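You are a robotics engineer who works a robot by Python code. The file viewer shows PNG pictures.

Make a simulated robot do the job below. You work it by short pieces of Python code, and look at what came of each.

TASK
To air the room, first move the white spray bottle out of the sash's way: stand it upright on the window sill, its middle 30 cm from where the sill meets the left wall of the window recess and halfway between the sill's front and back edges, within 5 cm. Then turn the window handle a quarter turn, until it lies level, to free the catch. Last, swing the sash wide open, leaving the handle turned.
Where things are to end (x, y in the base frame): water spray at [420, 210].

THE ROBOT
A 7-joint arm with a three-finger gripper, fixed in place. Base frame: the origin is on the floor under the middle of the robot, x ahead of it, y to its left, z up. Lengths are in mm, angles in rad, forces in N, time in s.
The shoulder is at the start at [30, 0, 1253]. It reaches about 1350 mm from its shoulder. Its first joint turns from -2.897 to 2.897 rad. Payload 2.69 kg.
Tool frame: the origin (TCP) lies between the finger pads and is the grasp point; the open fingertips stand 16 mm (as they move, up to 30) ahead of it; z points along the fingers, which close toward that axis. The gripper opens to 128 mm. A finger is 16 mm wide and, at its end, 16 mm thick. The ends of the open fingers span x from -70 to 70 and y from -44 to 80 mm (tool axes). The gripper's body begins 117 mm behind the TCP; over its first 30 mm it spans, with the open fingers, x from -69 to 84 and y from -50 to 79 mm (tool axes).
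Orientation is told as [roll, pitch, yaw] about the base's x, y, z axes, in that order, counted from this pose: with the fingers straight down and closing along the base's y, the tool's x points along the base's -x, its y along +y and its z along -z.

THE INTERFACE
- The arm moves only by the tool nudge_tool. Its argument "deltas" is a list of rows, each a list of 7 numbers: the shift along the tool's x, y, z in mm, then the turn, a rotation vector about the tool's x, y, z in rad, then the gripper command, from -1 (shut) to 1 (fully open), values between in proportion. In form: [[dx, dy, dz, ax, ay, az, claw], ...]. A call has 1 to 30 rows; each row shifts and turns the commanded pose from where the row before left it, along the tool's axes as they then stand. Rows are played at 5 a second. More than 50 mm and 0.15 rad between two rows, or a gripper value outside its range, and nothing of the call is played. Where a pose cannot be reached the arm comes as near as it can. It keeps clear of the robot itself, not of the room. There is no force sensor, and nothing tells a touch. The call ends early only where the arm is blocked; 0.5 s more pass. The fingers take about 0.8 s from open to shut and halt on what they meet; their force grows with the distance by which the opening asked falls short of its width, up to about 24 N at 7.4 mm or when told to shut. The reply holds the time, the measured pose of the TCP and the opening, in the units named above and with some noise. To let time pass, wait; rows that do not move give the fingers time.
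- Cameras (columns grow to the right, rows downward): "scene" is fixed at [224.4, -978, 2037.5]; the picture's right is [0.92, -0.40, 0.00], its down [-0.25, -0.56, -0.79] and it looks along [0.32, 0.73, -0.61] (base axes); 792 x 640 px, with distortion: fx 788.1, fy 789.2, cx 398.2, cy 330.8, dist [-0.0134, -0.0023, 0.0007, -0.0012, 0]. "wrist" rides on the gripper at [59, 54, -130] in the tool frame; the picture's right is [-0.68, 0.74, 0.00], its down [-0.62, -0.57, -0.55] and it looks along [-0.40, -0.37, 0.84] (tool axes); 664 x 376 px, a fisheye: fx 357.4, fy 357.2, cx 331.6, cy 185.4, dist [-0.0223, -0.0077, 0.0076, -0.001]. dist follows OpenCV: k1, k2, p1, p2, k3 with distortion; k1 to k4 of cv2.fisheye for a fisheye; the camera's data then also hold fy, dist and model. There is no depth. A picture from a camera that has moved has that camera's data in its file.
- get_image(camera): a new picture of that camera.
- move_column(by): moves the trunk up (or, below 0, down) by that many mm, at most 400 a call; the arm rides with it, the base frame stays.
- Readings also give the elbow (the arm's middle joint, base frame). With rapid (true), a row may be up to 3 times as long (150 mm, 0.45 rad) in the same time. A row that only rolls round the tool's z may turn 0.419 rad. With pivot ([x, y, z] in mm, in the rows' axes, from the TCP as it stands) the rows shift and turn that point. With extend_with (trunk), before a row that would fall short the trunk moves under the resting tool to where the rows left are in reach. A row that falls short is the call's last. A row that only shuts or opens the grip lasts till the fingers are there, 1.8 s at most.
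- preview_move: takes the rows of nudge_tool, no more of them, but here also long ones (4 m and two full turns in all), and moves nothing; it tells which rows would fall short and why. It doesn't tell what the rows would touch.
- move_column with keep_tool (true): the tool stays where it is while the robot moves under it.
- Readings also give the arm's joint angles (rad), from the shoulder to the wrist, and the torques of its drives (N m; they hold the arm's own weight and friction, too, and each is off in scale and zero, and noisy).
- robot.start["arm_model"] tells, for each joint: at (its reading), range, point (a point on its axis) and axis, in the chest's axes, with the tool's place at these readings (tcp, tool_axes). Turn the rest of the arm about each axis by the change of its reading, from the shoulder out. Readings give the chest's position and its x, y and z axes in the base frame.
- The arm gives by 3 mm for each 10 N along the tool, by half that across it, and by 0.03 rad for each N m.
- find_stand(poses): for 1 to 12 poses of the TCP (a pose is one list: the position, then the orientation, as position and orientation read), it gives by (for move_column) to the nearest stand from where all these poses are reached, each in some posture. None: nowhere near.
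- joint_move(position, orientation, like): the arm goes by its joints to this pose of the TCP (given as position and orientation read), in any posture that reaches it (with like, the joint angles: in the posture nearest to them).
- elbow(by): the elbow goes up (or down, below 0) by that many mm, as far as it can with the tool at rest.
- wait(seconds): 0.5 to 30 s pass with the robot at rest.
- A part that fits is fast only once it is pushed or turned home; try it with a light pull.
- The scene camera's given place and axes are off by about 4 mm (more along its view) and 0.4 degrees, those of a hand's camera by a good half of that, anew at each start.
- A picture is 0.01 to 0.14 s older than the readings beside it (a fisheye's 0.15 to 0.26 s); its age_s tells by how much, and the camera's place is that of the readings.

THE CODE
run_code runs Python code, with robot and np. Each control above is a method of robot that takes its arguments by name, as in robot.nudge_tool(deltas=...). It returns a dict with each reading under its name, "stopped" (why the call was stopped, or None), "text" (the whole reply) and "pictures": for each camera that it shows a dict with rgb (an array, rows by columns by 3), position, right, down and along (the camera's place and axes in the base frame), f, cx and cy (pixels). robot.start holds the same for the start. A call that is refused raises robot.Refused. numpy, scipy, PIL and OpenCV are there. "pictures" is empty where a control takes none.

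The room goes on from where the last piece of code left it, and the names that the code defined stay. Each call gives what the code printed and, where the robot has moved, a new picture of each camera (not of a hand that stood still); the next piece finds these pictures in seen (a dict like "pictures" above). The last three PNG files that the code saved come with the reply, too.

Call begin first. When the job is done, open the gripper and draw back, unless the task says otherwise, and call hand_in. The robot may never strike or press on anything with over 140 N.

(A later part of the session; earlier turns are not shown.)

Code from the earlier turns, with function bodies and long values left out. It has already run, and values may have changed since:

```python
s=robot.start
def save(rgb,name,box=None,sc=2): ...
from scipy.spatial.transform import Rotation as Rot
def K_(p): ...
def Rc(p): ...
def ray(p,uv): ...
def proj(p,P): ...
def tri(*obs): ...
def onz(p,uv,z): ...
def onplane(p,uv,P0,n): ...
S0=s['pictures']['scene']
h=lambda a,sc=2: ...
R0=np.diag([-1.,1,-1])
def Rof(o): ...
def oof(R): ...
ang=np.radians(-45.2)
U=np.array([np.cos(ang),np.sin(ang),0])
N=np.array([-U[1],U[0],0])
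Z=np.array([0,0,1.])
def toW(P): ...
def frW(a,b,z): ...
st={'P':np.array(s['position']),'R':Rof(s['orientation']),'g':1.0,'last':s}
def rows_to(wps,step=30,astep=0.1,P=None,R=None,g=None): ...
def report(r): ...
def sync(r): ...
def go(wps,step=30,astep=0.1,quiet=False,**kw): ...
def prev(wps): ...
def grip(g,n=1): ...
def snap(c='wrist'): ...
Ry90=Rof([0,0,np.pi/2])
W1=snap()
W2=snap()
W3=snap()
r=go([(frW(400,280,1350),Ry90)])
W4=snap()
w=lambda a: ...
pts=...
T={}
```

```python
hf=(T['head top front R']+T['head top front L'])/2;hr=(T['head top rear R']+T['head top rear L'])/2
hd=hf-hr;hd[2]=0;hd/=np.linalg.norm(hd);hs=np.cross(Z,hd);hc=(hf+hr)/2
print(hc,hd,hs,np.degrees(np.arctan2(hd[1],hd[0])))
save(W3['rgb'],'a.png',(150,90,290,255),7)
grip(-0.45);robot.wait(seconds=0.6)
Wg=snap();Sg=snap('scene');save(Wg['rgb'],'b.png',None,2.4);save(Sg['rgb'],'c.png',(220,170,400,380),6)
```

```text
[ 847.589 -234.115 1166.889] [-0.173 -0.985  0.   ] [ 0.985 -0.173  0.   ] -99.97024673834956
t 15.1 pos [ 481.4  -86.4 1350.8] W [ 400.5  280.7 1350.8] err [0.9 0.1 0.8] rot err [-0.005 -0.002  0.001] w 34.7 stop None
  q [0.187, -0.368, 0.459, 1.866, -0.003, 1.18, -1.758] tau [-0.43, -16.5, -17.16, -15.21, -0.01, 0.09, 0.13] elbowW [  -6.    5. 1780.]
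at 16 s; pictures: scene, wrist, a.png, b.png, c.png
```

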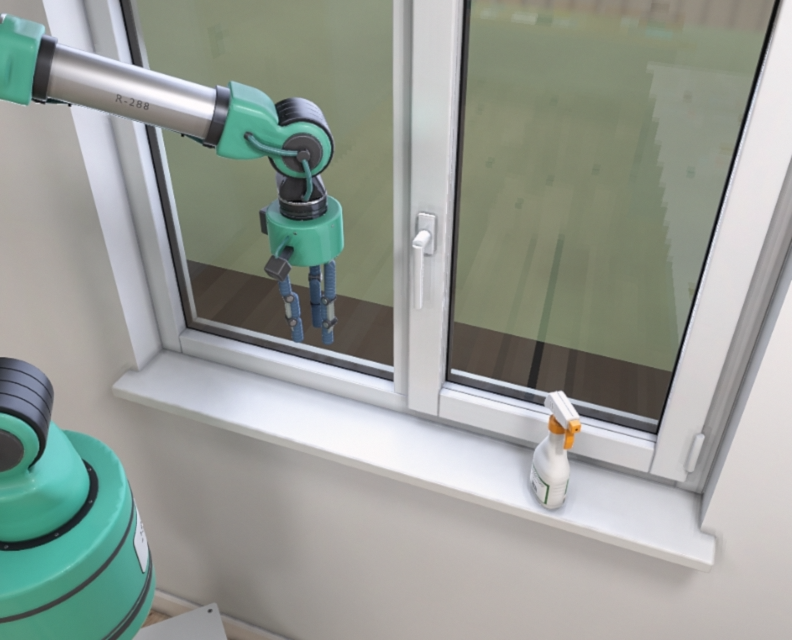

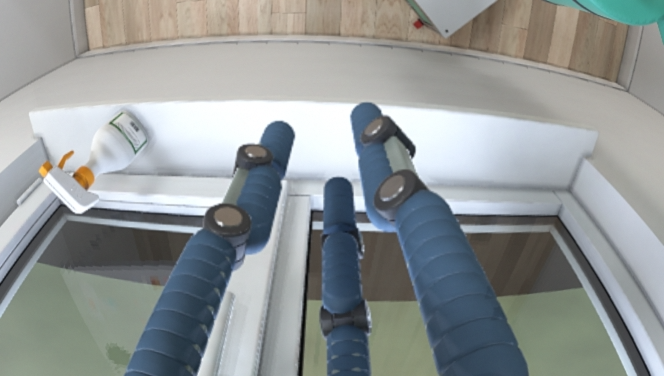

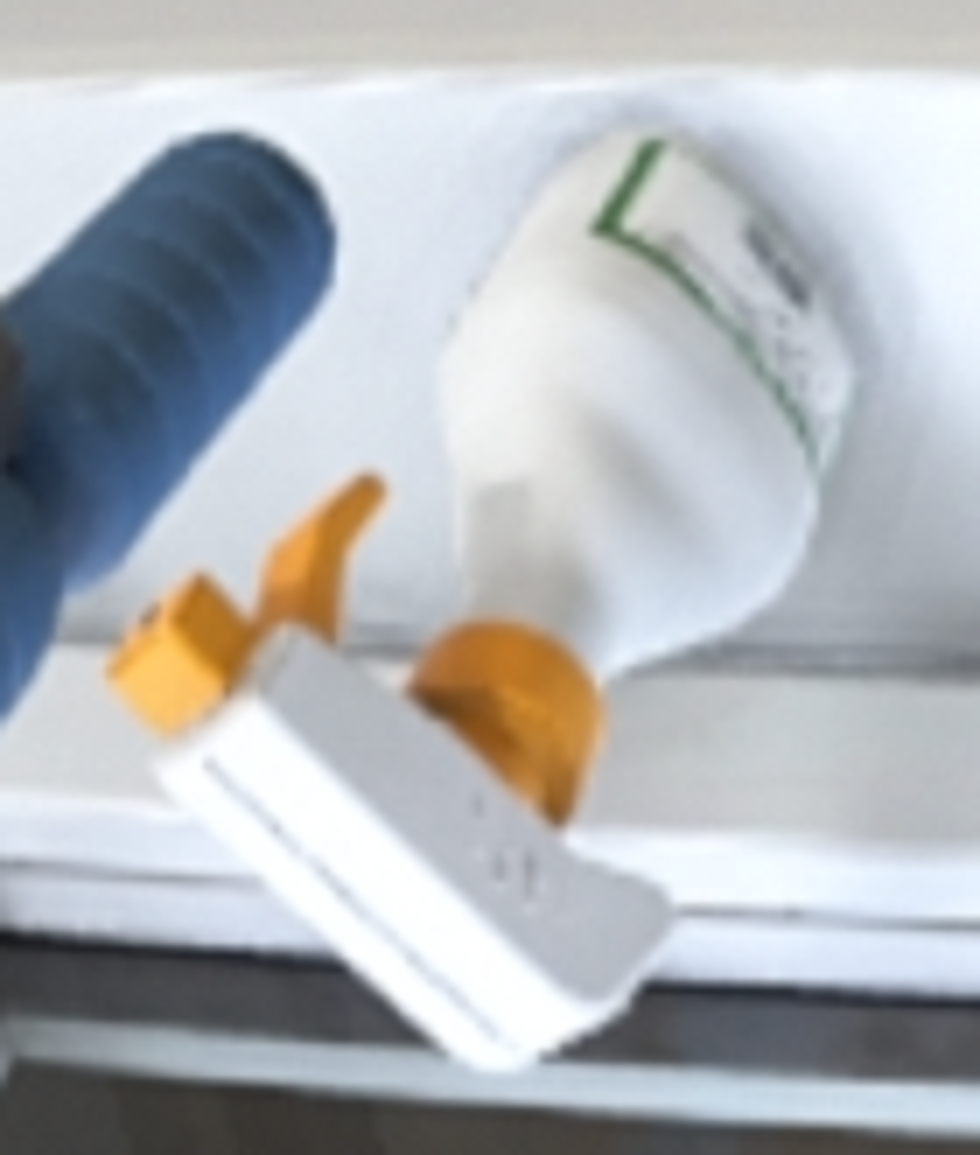

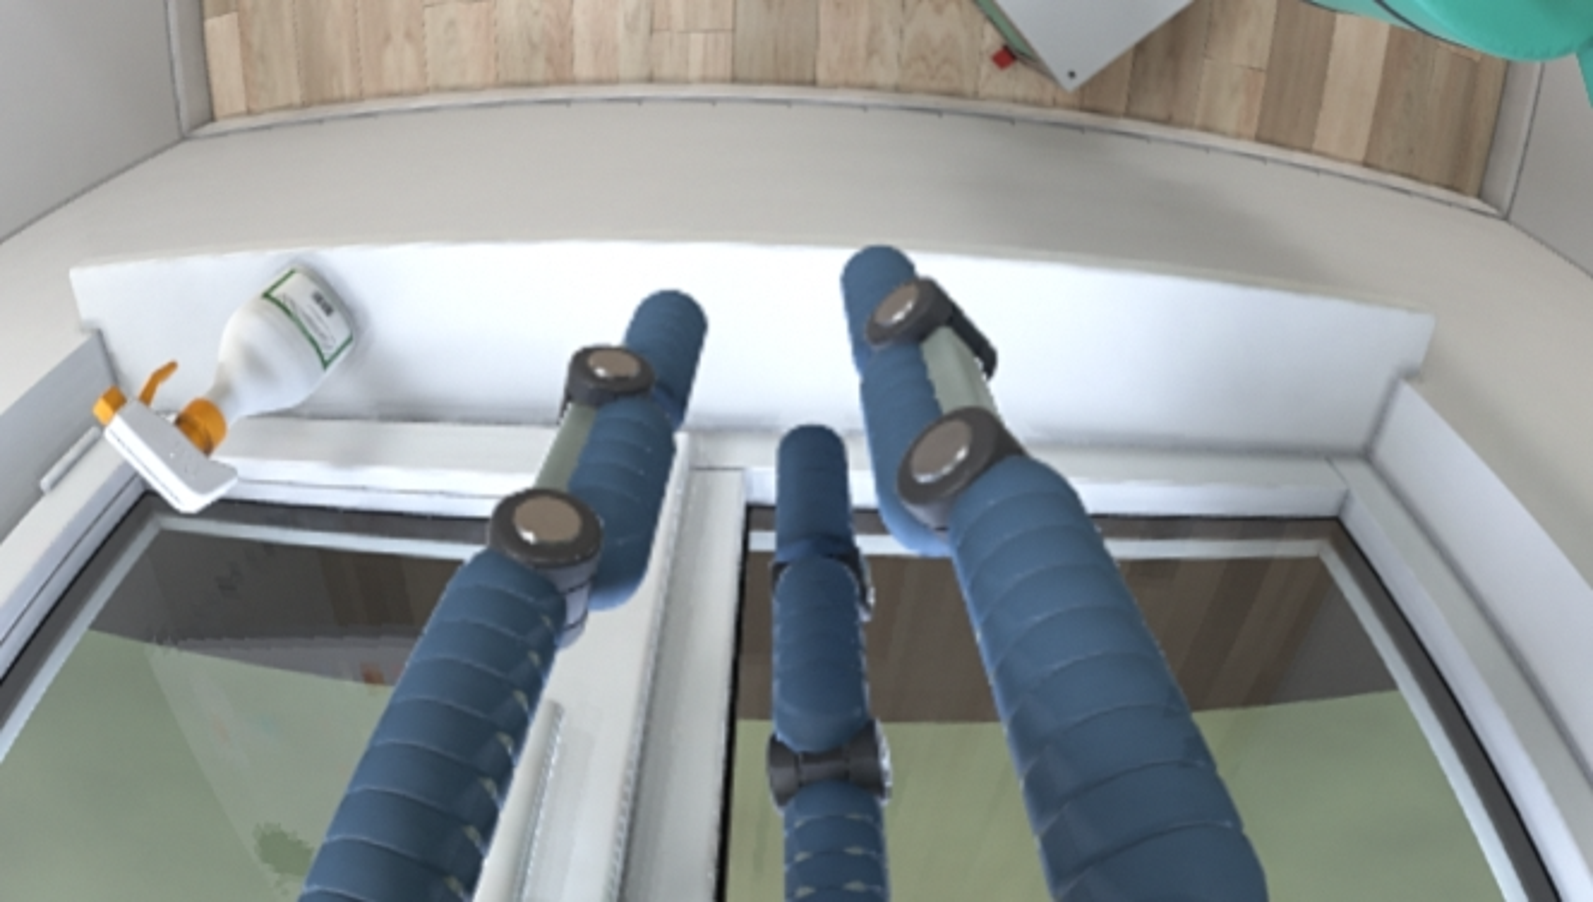

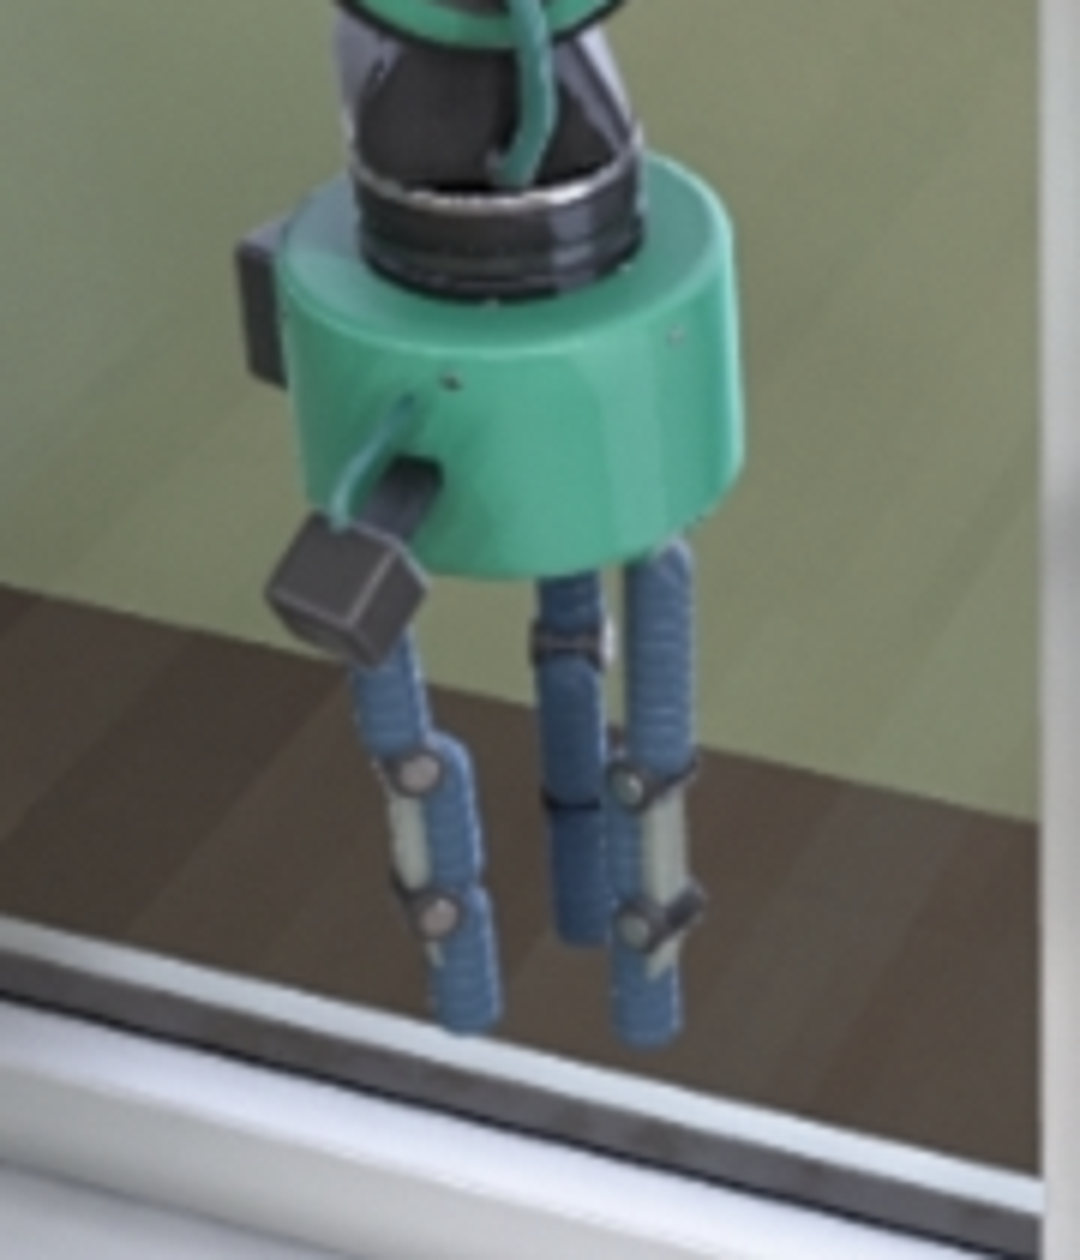

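```python
Pm=np.array(st['last']['position']);Rm=Rof(st['last']['orientation'])
c=lambda a,o,sc:h(a,sc)+np.array(o)
for n,a,b in [('thumb',(877,272),(466,1018)),('f+x',(668,318),(647,1030)),('f-x',(812,450),(585,930))]:
    X,e=tri((Wg,w(a)),(Sg,c(b,(220,170),6)));print(n,Rm.T@(X-Pm),e)
    o,d=ray(Wg,w(a));o=Rm.T@(o-Pm);d=Rm.T@d
    for z in (20,25,30): print('   ',o+d*(z-o[2])/d[2])
for n,a in [('top front',(258,700)),('bot front',(297,625)),('bot mid',(570,850)),('tail',(675,915)),('tail bot',(640,880)),('top rear',(590,1002))]:
    X=onplane(W3,c(a,(150,90),7),hc-hs*10.7,hs);print(n,round((X-hc)@hd,1),X[2].round(1))
for n,a in [('FL',(1433,315)),('recLF',(1403,380)),('recLB',(1365,456)),('front mid',(800,241)),('back mid',(1000,437))]:
    print(n,toW(onz(Wg,w(a),944)))
print('given',toW(np.array([420,210,944.])))
for n,a in [('FL',(226,773)),('FR',(1425,1127)),('recLF',(277,741)),('recLB',(327,698)),('recRF',(1402,1055)),('recRB',(1405,990)),('bottlefront',(1103,1020))]:
    print(n,toW(onz(S0,h(a),944)))
for n,a,b in [('FL',(226,773),(1433,315)),('recLF',(277,741),(1403,380)),('recLB',(327,698),(1365,456))]:
    X,e=tri((S0,h(a)),(Wg,w(b)));print(n,toW(X),e)
```

```text
thumb [ 2.923 25.357 24.241] [1.0, 1.0]
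    [ 4.546 25.169 20.   ]
    [ 2.743 24.196 25.   ]
    [ 0.94  23.224 30.   ]
f+x [ 23.163 -13.029  26.084] [0.1, 0.1]
    [ 24.53  -10.487  20.   ]
    [ 23.396 -12.653  25.   ]
    [ 22.263 -14.819  30.   ]
f-x [-18.811 -11.99   23.98 ] [0.2, 0.2]
    [-16.872 -10.529  20.   ]
    [-19.392 -12.697  25.   ]
    [-21.912 -14.865  30.   ]
top front 34.0 1168.5
bot front 34.6 1150.5
bot mid -21.9 1138.9
tail -44.4 1130.5
tail bot -35.9 1130.8
top rear -34.2 1161.8
FL [-139.696  393.522  944.   ]
recLF [-130.923  457.723  944.   ]
recLB [-120.839  537.258  944.   ]
front mid [394.578 390.899 944.   ]
back mid [235.975 536.237 944.   ]
given [146.937 445.993 944.   ]
FL [-153.631  402.221  944.   ]
FR [1045.339  399.895  944.   ]
recLF [-135.264  464.698  944.   ]
recLB [-128.265  546.161  944.   ]
recRF [1021.447  469.75   944.   ]
recRB [1018.029  546.162  944.   ]
bottlefront [771.924 413.766 944.   ]
FL [-141.462  393.557  949.568] [5.2, 5.2]
recLF [-123.392  453.766  954.288] [1.9, 1.9]
recLB [-113.415  531.648  955.987] [3.1, 3.1]
at 16 s; pictures: none, as the robot has not moved
```

```python
X,e=tri((W3,w((641,380))),(Wg,w((326,371))));print('label rear corner',X,e,(X-hc)@hd,(X-hc)@hs,'front',(T['label corner top']-hc)@hd,(T['label corner top']-hc)@hs)
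Rg=Rof([0,0,np.radians(80)])
Pg=hc+hd*(-6)+hs*6;Pg[2]=1170
print(Pg,toW(Pg))
r=go([(frW(760,300,1270),Rg,0.1),(Pg+Z*60,Rg,0.1)],step=25);robot.wait(seconds=0.7)
W5=snap();save(W5['rgb'],'a.png',None,2.4)
S5=snap('scene');save(S5['rgb'],'b.png',(470,230,690,530),4)
```

```text
label rear corner [ 840.254 -188.305 1001.732] [3.5, 3.5] -43.8487428841678 -15.155914409834775 front 25.638232868534963 -17.08877265573731
[ 854.537 -229.245 1170.   ] [ 764.802  444.821 1170.   ]
t 20.5 pos [ 854.7 -229.8 1232.2] W [ 765.3  444.5 1232.2] err [ 0.2 -0.6  2.2] rot err [-0.003 -0.001  0.001] w 69.9 stop None
  q [0.271, 0.483, 0.354, 1.089, -0.003, 1.213, -1.667] tau [-0.62, -59.59, -24.99, -15.11, 0.08, 0.16, 0.1] elbowW [ 337.  202. 1649.]
at 21 s; pictures: scene, wrist, a.png, b.png
```

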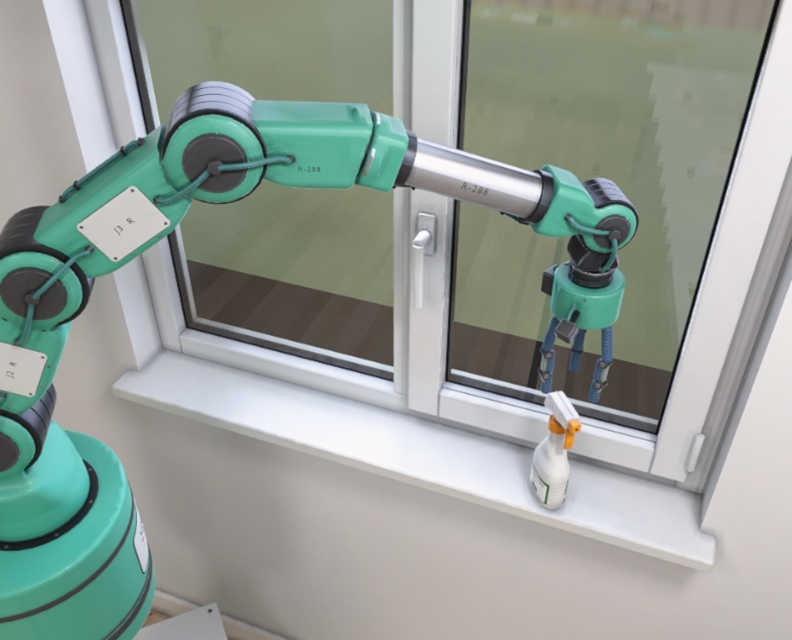

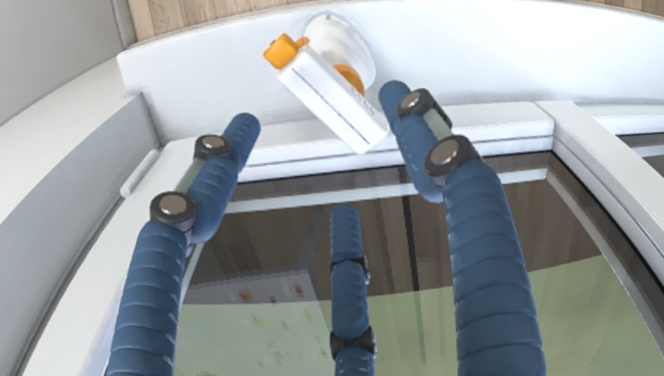

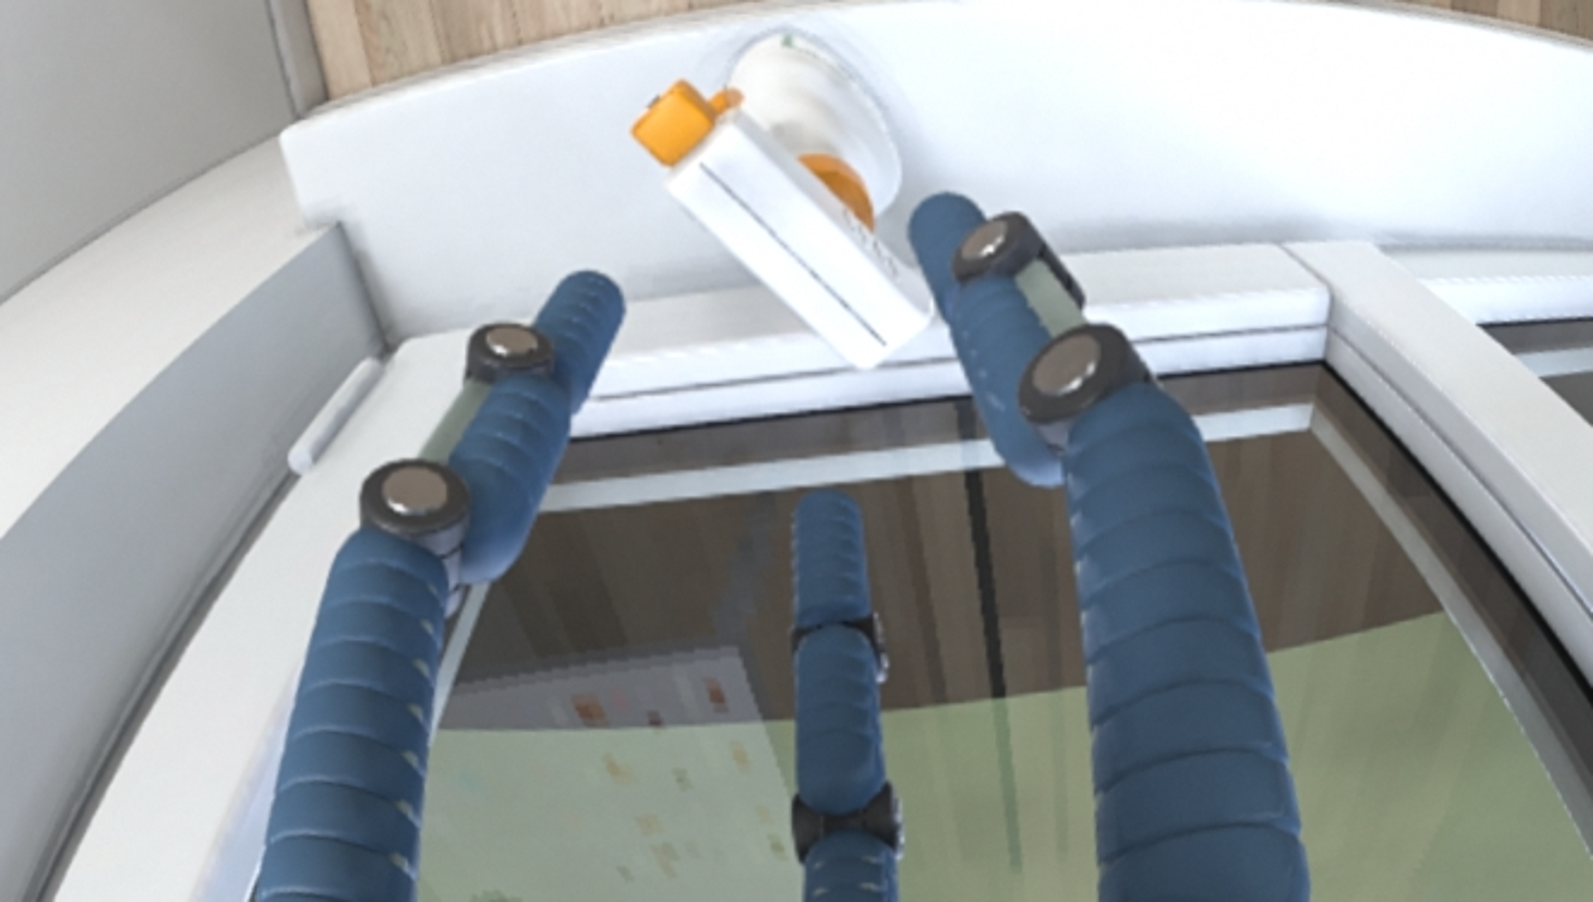

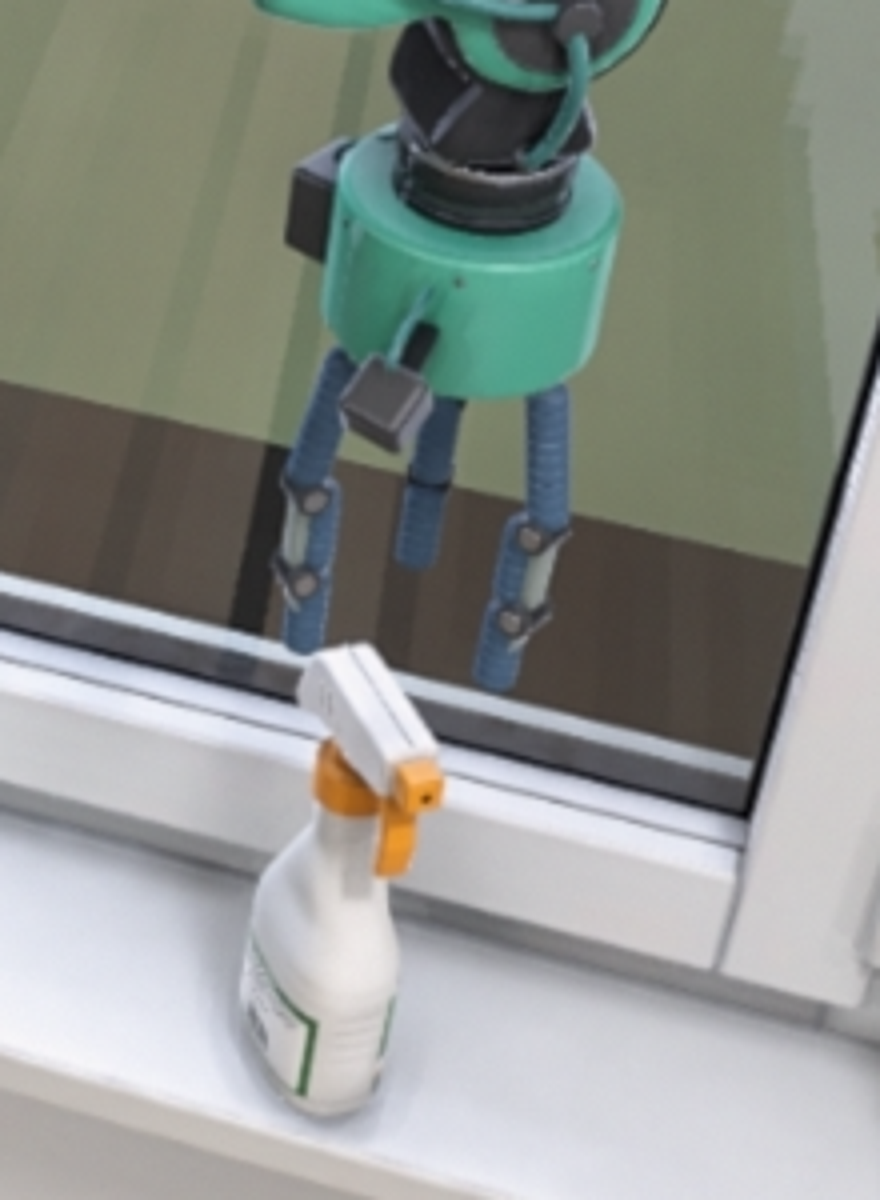

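```python
Pm=np.array(st['last']['position']);Rm=Rof(st['last']['orientation'])
for k,a in [('head top rear R',(865,368)),('head top front R',(666,186)),('head top front L',(728,125)),('head top rear L',(925,315))]:
    X,e=tri(*pts[k],(W5,w(a)));print(k,X,e,Rm.T@(X-Pm), Rm.T@(onz(W5,w(a),X[2])-Pm))
X,e=tri((W5,w((701,163))),(W2,w((1038,505))),(W3,w((433,481))));print(Rm.T@(X-Pm),e)
X,e=tri((W5,w((886,345))),(W2,w((1085,590))),(W3,w((530,568))));print(Rm.T@(X-Pm),e)
```

```text
head top rear R [ 863.921 -200.49  1164.095] [1.0, 1.1, 0.8, 0.9] [-30.667  -3.878  68.021] [-31.354  -3.238  68.017]
head top front R [ 852.422 -269.169 1168.579] [1.0, 1.0, 0.9, 0.9] [38.979 -4.437 63.747] [38.122 -4.445 63.745]
head top front L [ 831.917 -266.548 1168.481] [2.5, 1.7, 2.1, 1.3] [39.942 16.213 63.807] [38.639 16.036 63.804]
head top rear L [ 843.008 -198.061 1164.162] [2.1, 1.3, 0.3, 0.9] [-29.443  17.141  67.916] [-29.867  17.918  67.913]
[36.56   6.674 58.837] [0.4, 0.5, 0.8]
[-24.867   5.947  64.621] [3.2, 1.1, 2.5]
at 21 s; pictures: none, as the robot has not moved
```

```python
Pg[2]=1168
r=go([(Pg,Rg,0.1)],step=12)
r=robot.nudge_tool(deltas=[[0,0,0,0,0,0,g] for g in (-0.1,-0.25,-0.35,-0.42,-0.5,-0.6,-0.8,-1,-1,-1)]);st['g']=-1;report(r)
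robot.wait(seconds=0.5)
W6=snap();save(W6['rgb'],'a.png',None,2.4)
S6=snap('scene');save(S6['rgb'],'b.png',(470,290,660,530),5)
```

```text
t 22.8 pos [ 855.4 -229.4 1168.8] W [ 765.5  445.3 1168.8] err [ 0.9 -0.2  0.8] rot err [-0.002 -0.003  0.001] w 69.9 stop None
  q [0.272, 0.508, 0.396, 1.114, 0.0, 1.121, -1.67] tau [-0.5, -59.69, -25.23, -15.11, 0.02, 0.13, 0.18] elbowW [ 350.  208. 1628.]
t 25.5 pos [ 857.9 -228.9 1169.4] W [ 766.9  447.4 1169.4] err [3.4 0.3 1.4] rot err [0.    0.006 0.005] w 37.2 stop None
  q [0.271, 0.517, 0.393, 1.107, 0.0, 1.133, -1.67] tau [0.18, -63.82, -26.38, -16.27, 0.02, 0.01, 0.0] elbowW [ 353.  211. 1627.]
at 26 s; pictures: scene, wrist, a.png, b.png
```

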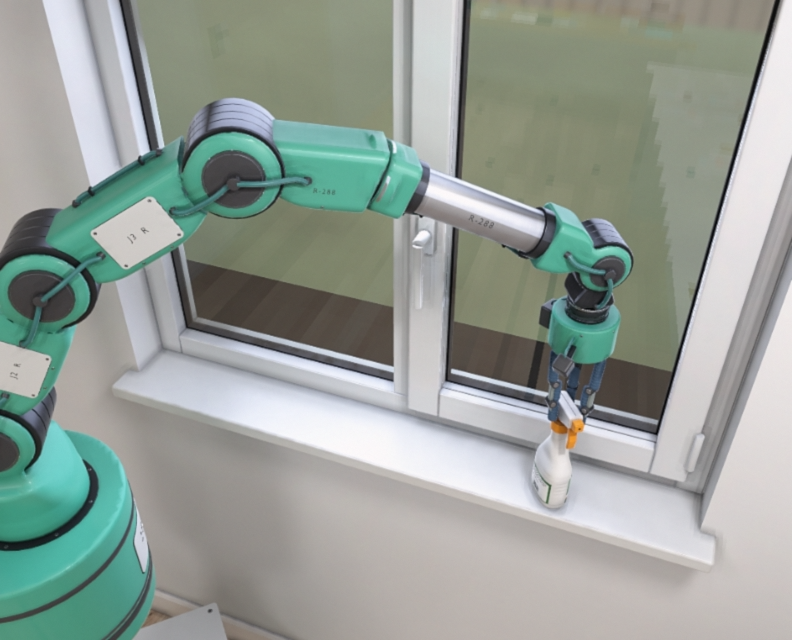

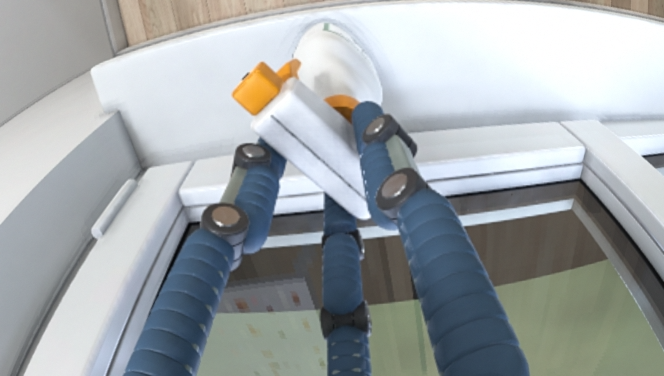

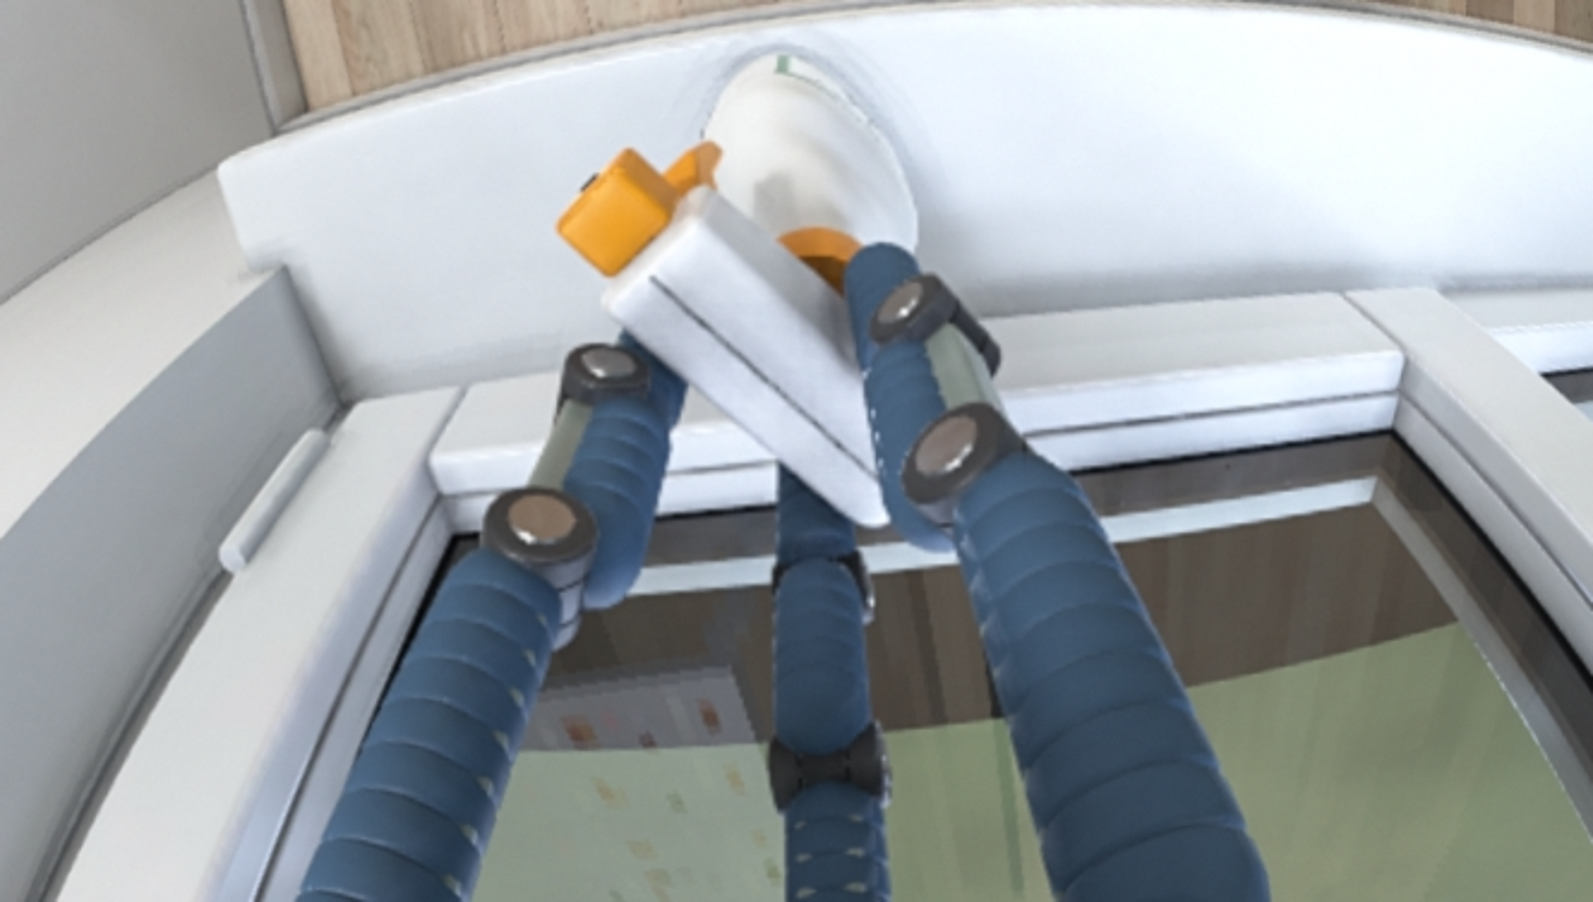

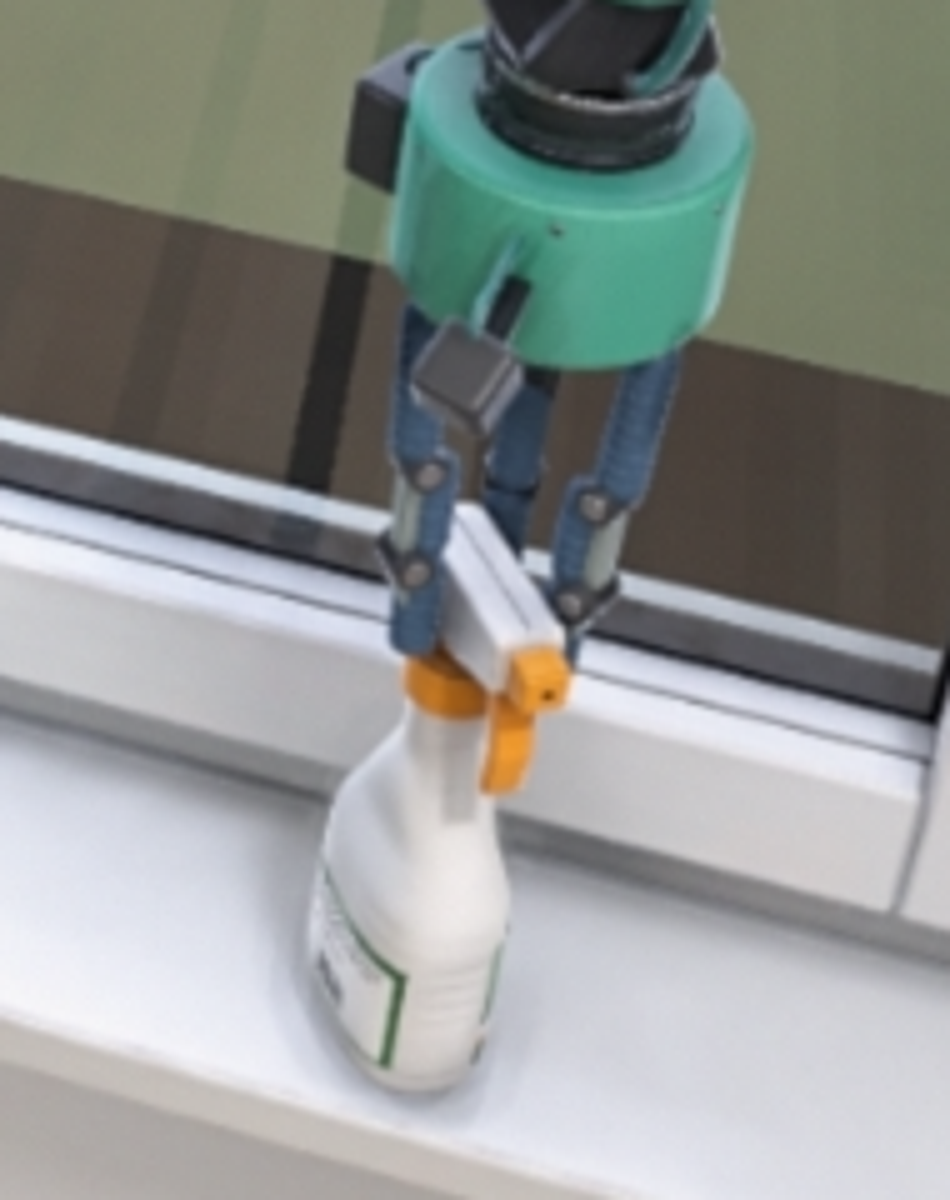

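```python
r=go([(Pg+Z*18,Rg,-1)],step=5)
r=robot.wait(seconds=1.0);report(r)
W7=snap();save(W7['rgb'],'a.png',None,2.4)
S7=snap('scene');save(S7['rgb'],'b.png',(470,290,660,530),5)
```

```text
t 27.2 pos [ 856.8 -228.8 1187.2] W [ 766.1  446.7 1187.2] err [2.3 0.4 1.2] rot err [-0.001  0.002  0.004] w 37.2 stop None
  q [0.271, 0.503, 0.382, 1.107, 0.0, 1.152, -1.669] tau [-0.3, -65.88, -28.09, -17.06, 0.07, 0.15, 0.17] elbowW [ 345.  206. 1636.]
t 28.2 pos [ 856.7 -228.9 1186.9] W [ 766.1  446.6 1186.9] err [2.2 0.3 0.9] rot err [-0.001  0.002  0.004] w 37.2 stop None
  q [0.271, 0.501, 0.382, 1.107, 0.0, 1.15, -1.669] tau [0.03, -67.0, -27.81, -16.87, 0.07, 0.2, 0.13] elbowW [ 345.  206. 1636.]
at 28 s; pictures: scene, wrist, a.png, b.png
```

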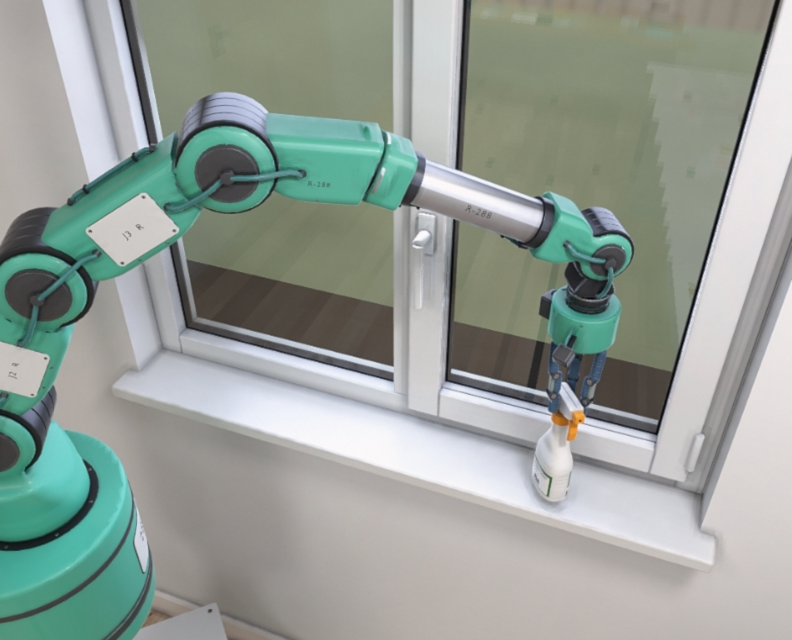

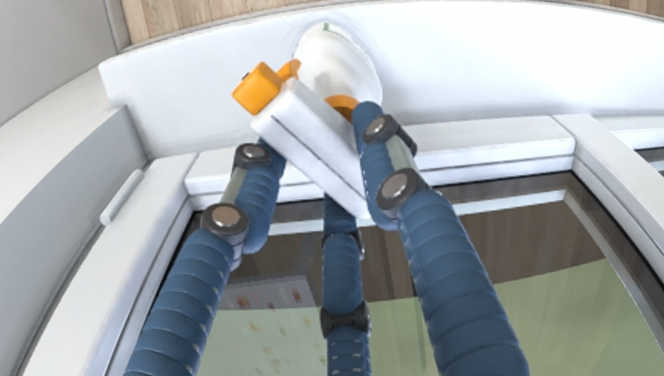

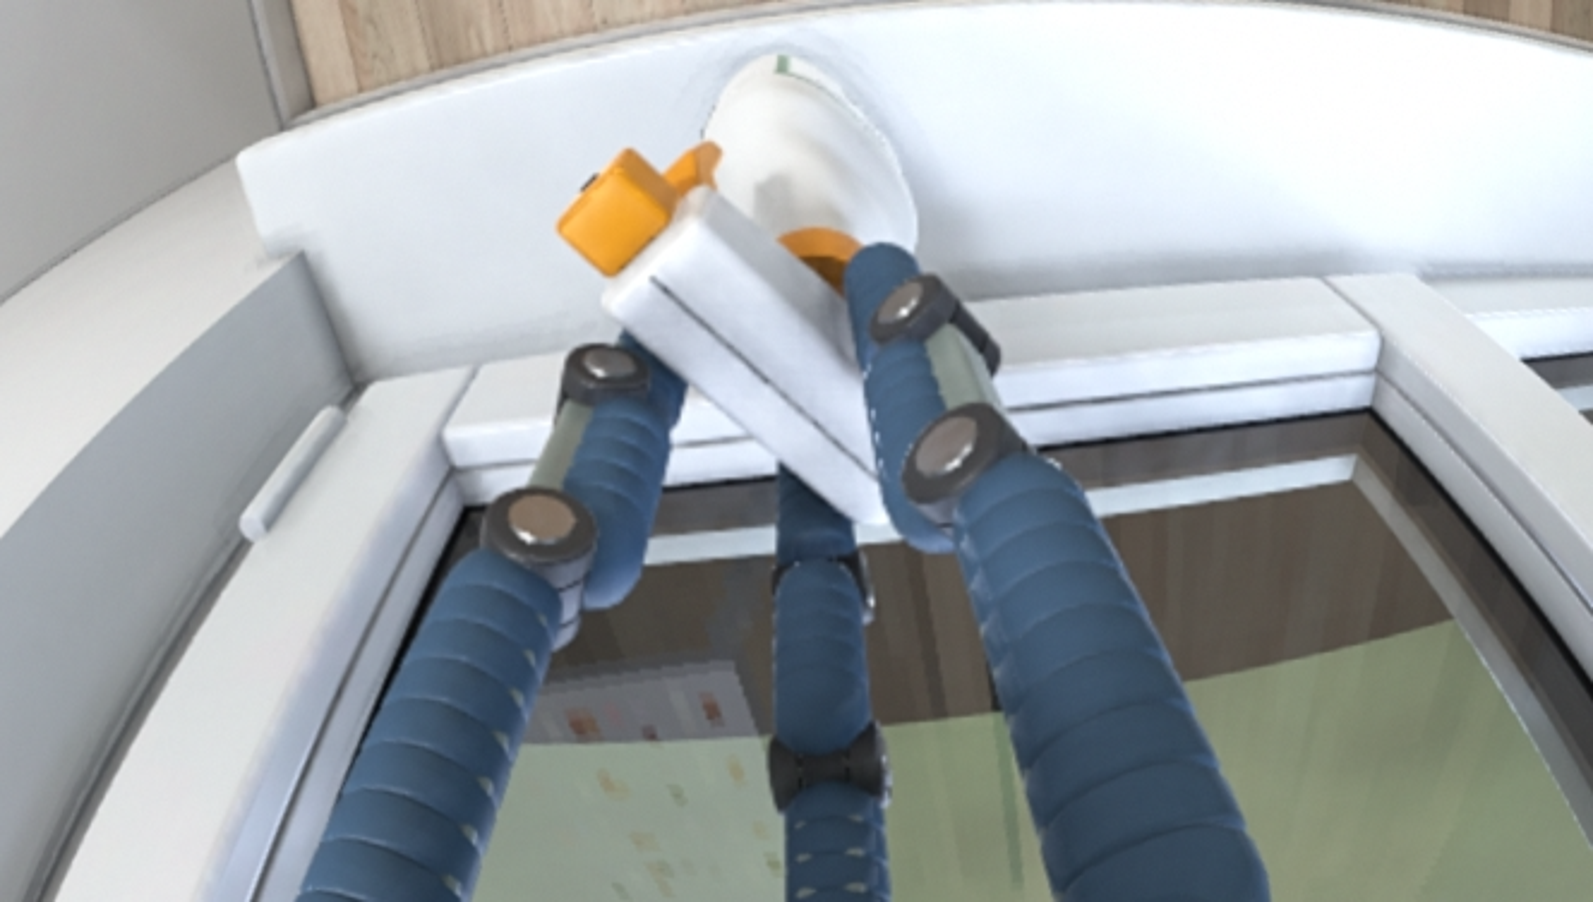

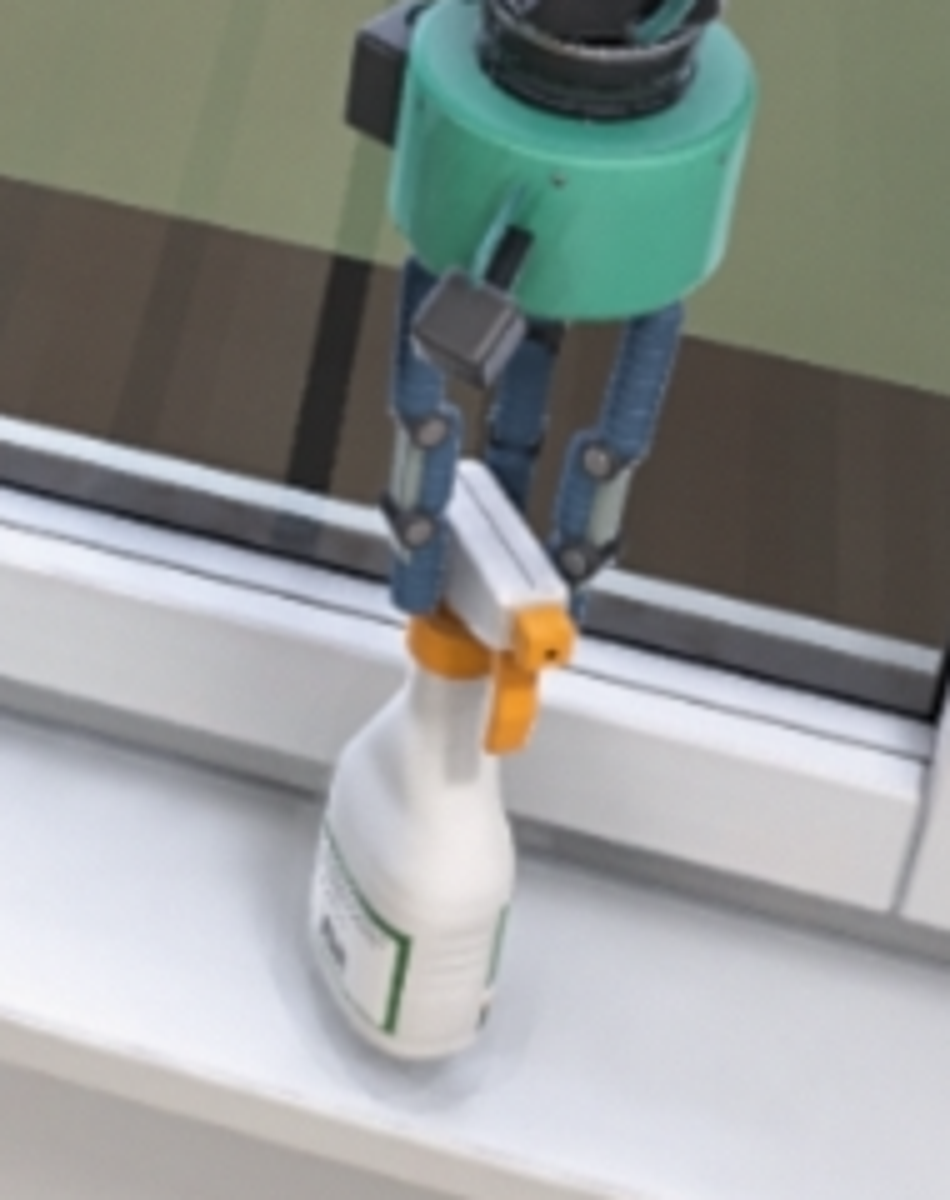

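```python
wps=[(frW(765,370,1205),Rg,-1),(frW(300,370,1205),Rg,-1),(frW(167,420,1205),Rg,-1),(frW(167,457,1195),Rg,-1)]
prev(wps+[(frW(167,457,1165),Rg,-1)])
r=go(wps[:1],step=12)
r=go(wps[1:3],step=22)
r=go(wps[3:],step=10)
r=robot.wait(seconds=1.0);report(r)
W8=snap();save(W8['rgb'],'a.png',None,2.4)
S8=snap('scene');save(S8['rgb'],'b.png',(100,200,400,470),4)
```

```text
every row is in reach
t 30.2 pos [ 802.9 -282.4 1204.2] W [ 766.1  370.7 1204.2] err [ 1.3 -0.3 -0.8] rot err [-0.003  0.002  0.004] w 37.2 stop None
  q [0.349, 0.415, 0.405, 1.19, -0.002, 1.133, -1.747] tau [0.18, -63.04, -27.33, -16.65, 0.12, 0.18, 0.09] elbowW [ 332.  171. 1659.]
t 36.6 pos [ 417.1  178.8 1205.4] W [ 167.   422.  1205.4] err [1.4 1.4 0.4] rot err [0.001 0.001 0.002] w 37.2 stop None
  q [-0.431, -0.368, 0.578, 2.042, 0.0, 0.892, -0.967] tau [-0.45, -18.97, -19.21, -15.08, 0.04, 0.3, 0.12] elbowW [  22.   25. 1771.]
t 37.9 pos [ 441.1  203.6 1195.7] W [ 166.3  456.5 1195.7] err [-0.8  0.1  0.7] rot err [ 0.    -0.     0.005] w 37.2 stop None
  q [-0.461, -0.297, 0.586, 1.979, 0.0, 0.873, -0.937] tau [0.1, -24.0, -19.67, -15.28, 0.07, 0.15, 0.1] elbowW [  37.   59. 1770.]
t 38.9 pos [ 440.9  203.5 1195.8] W [ 166.3  456.2 1195.8] err [-1.  -0.   0.8] rot err [ 0.    -0.     0.005] w 37.2 stop None
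  q [-0.461, -0.297, 0.586, 1.979, 0.0, 0.873, -0.939] tau [-0.16, -23.9, -19.76, -14.9, 0.06, 0.24, 0.08] elbowW [  37.   59. 1770.]
at 39 s; pictures: scene, wrist, a.png, b.png
```

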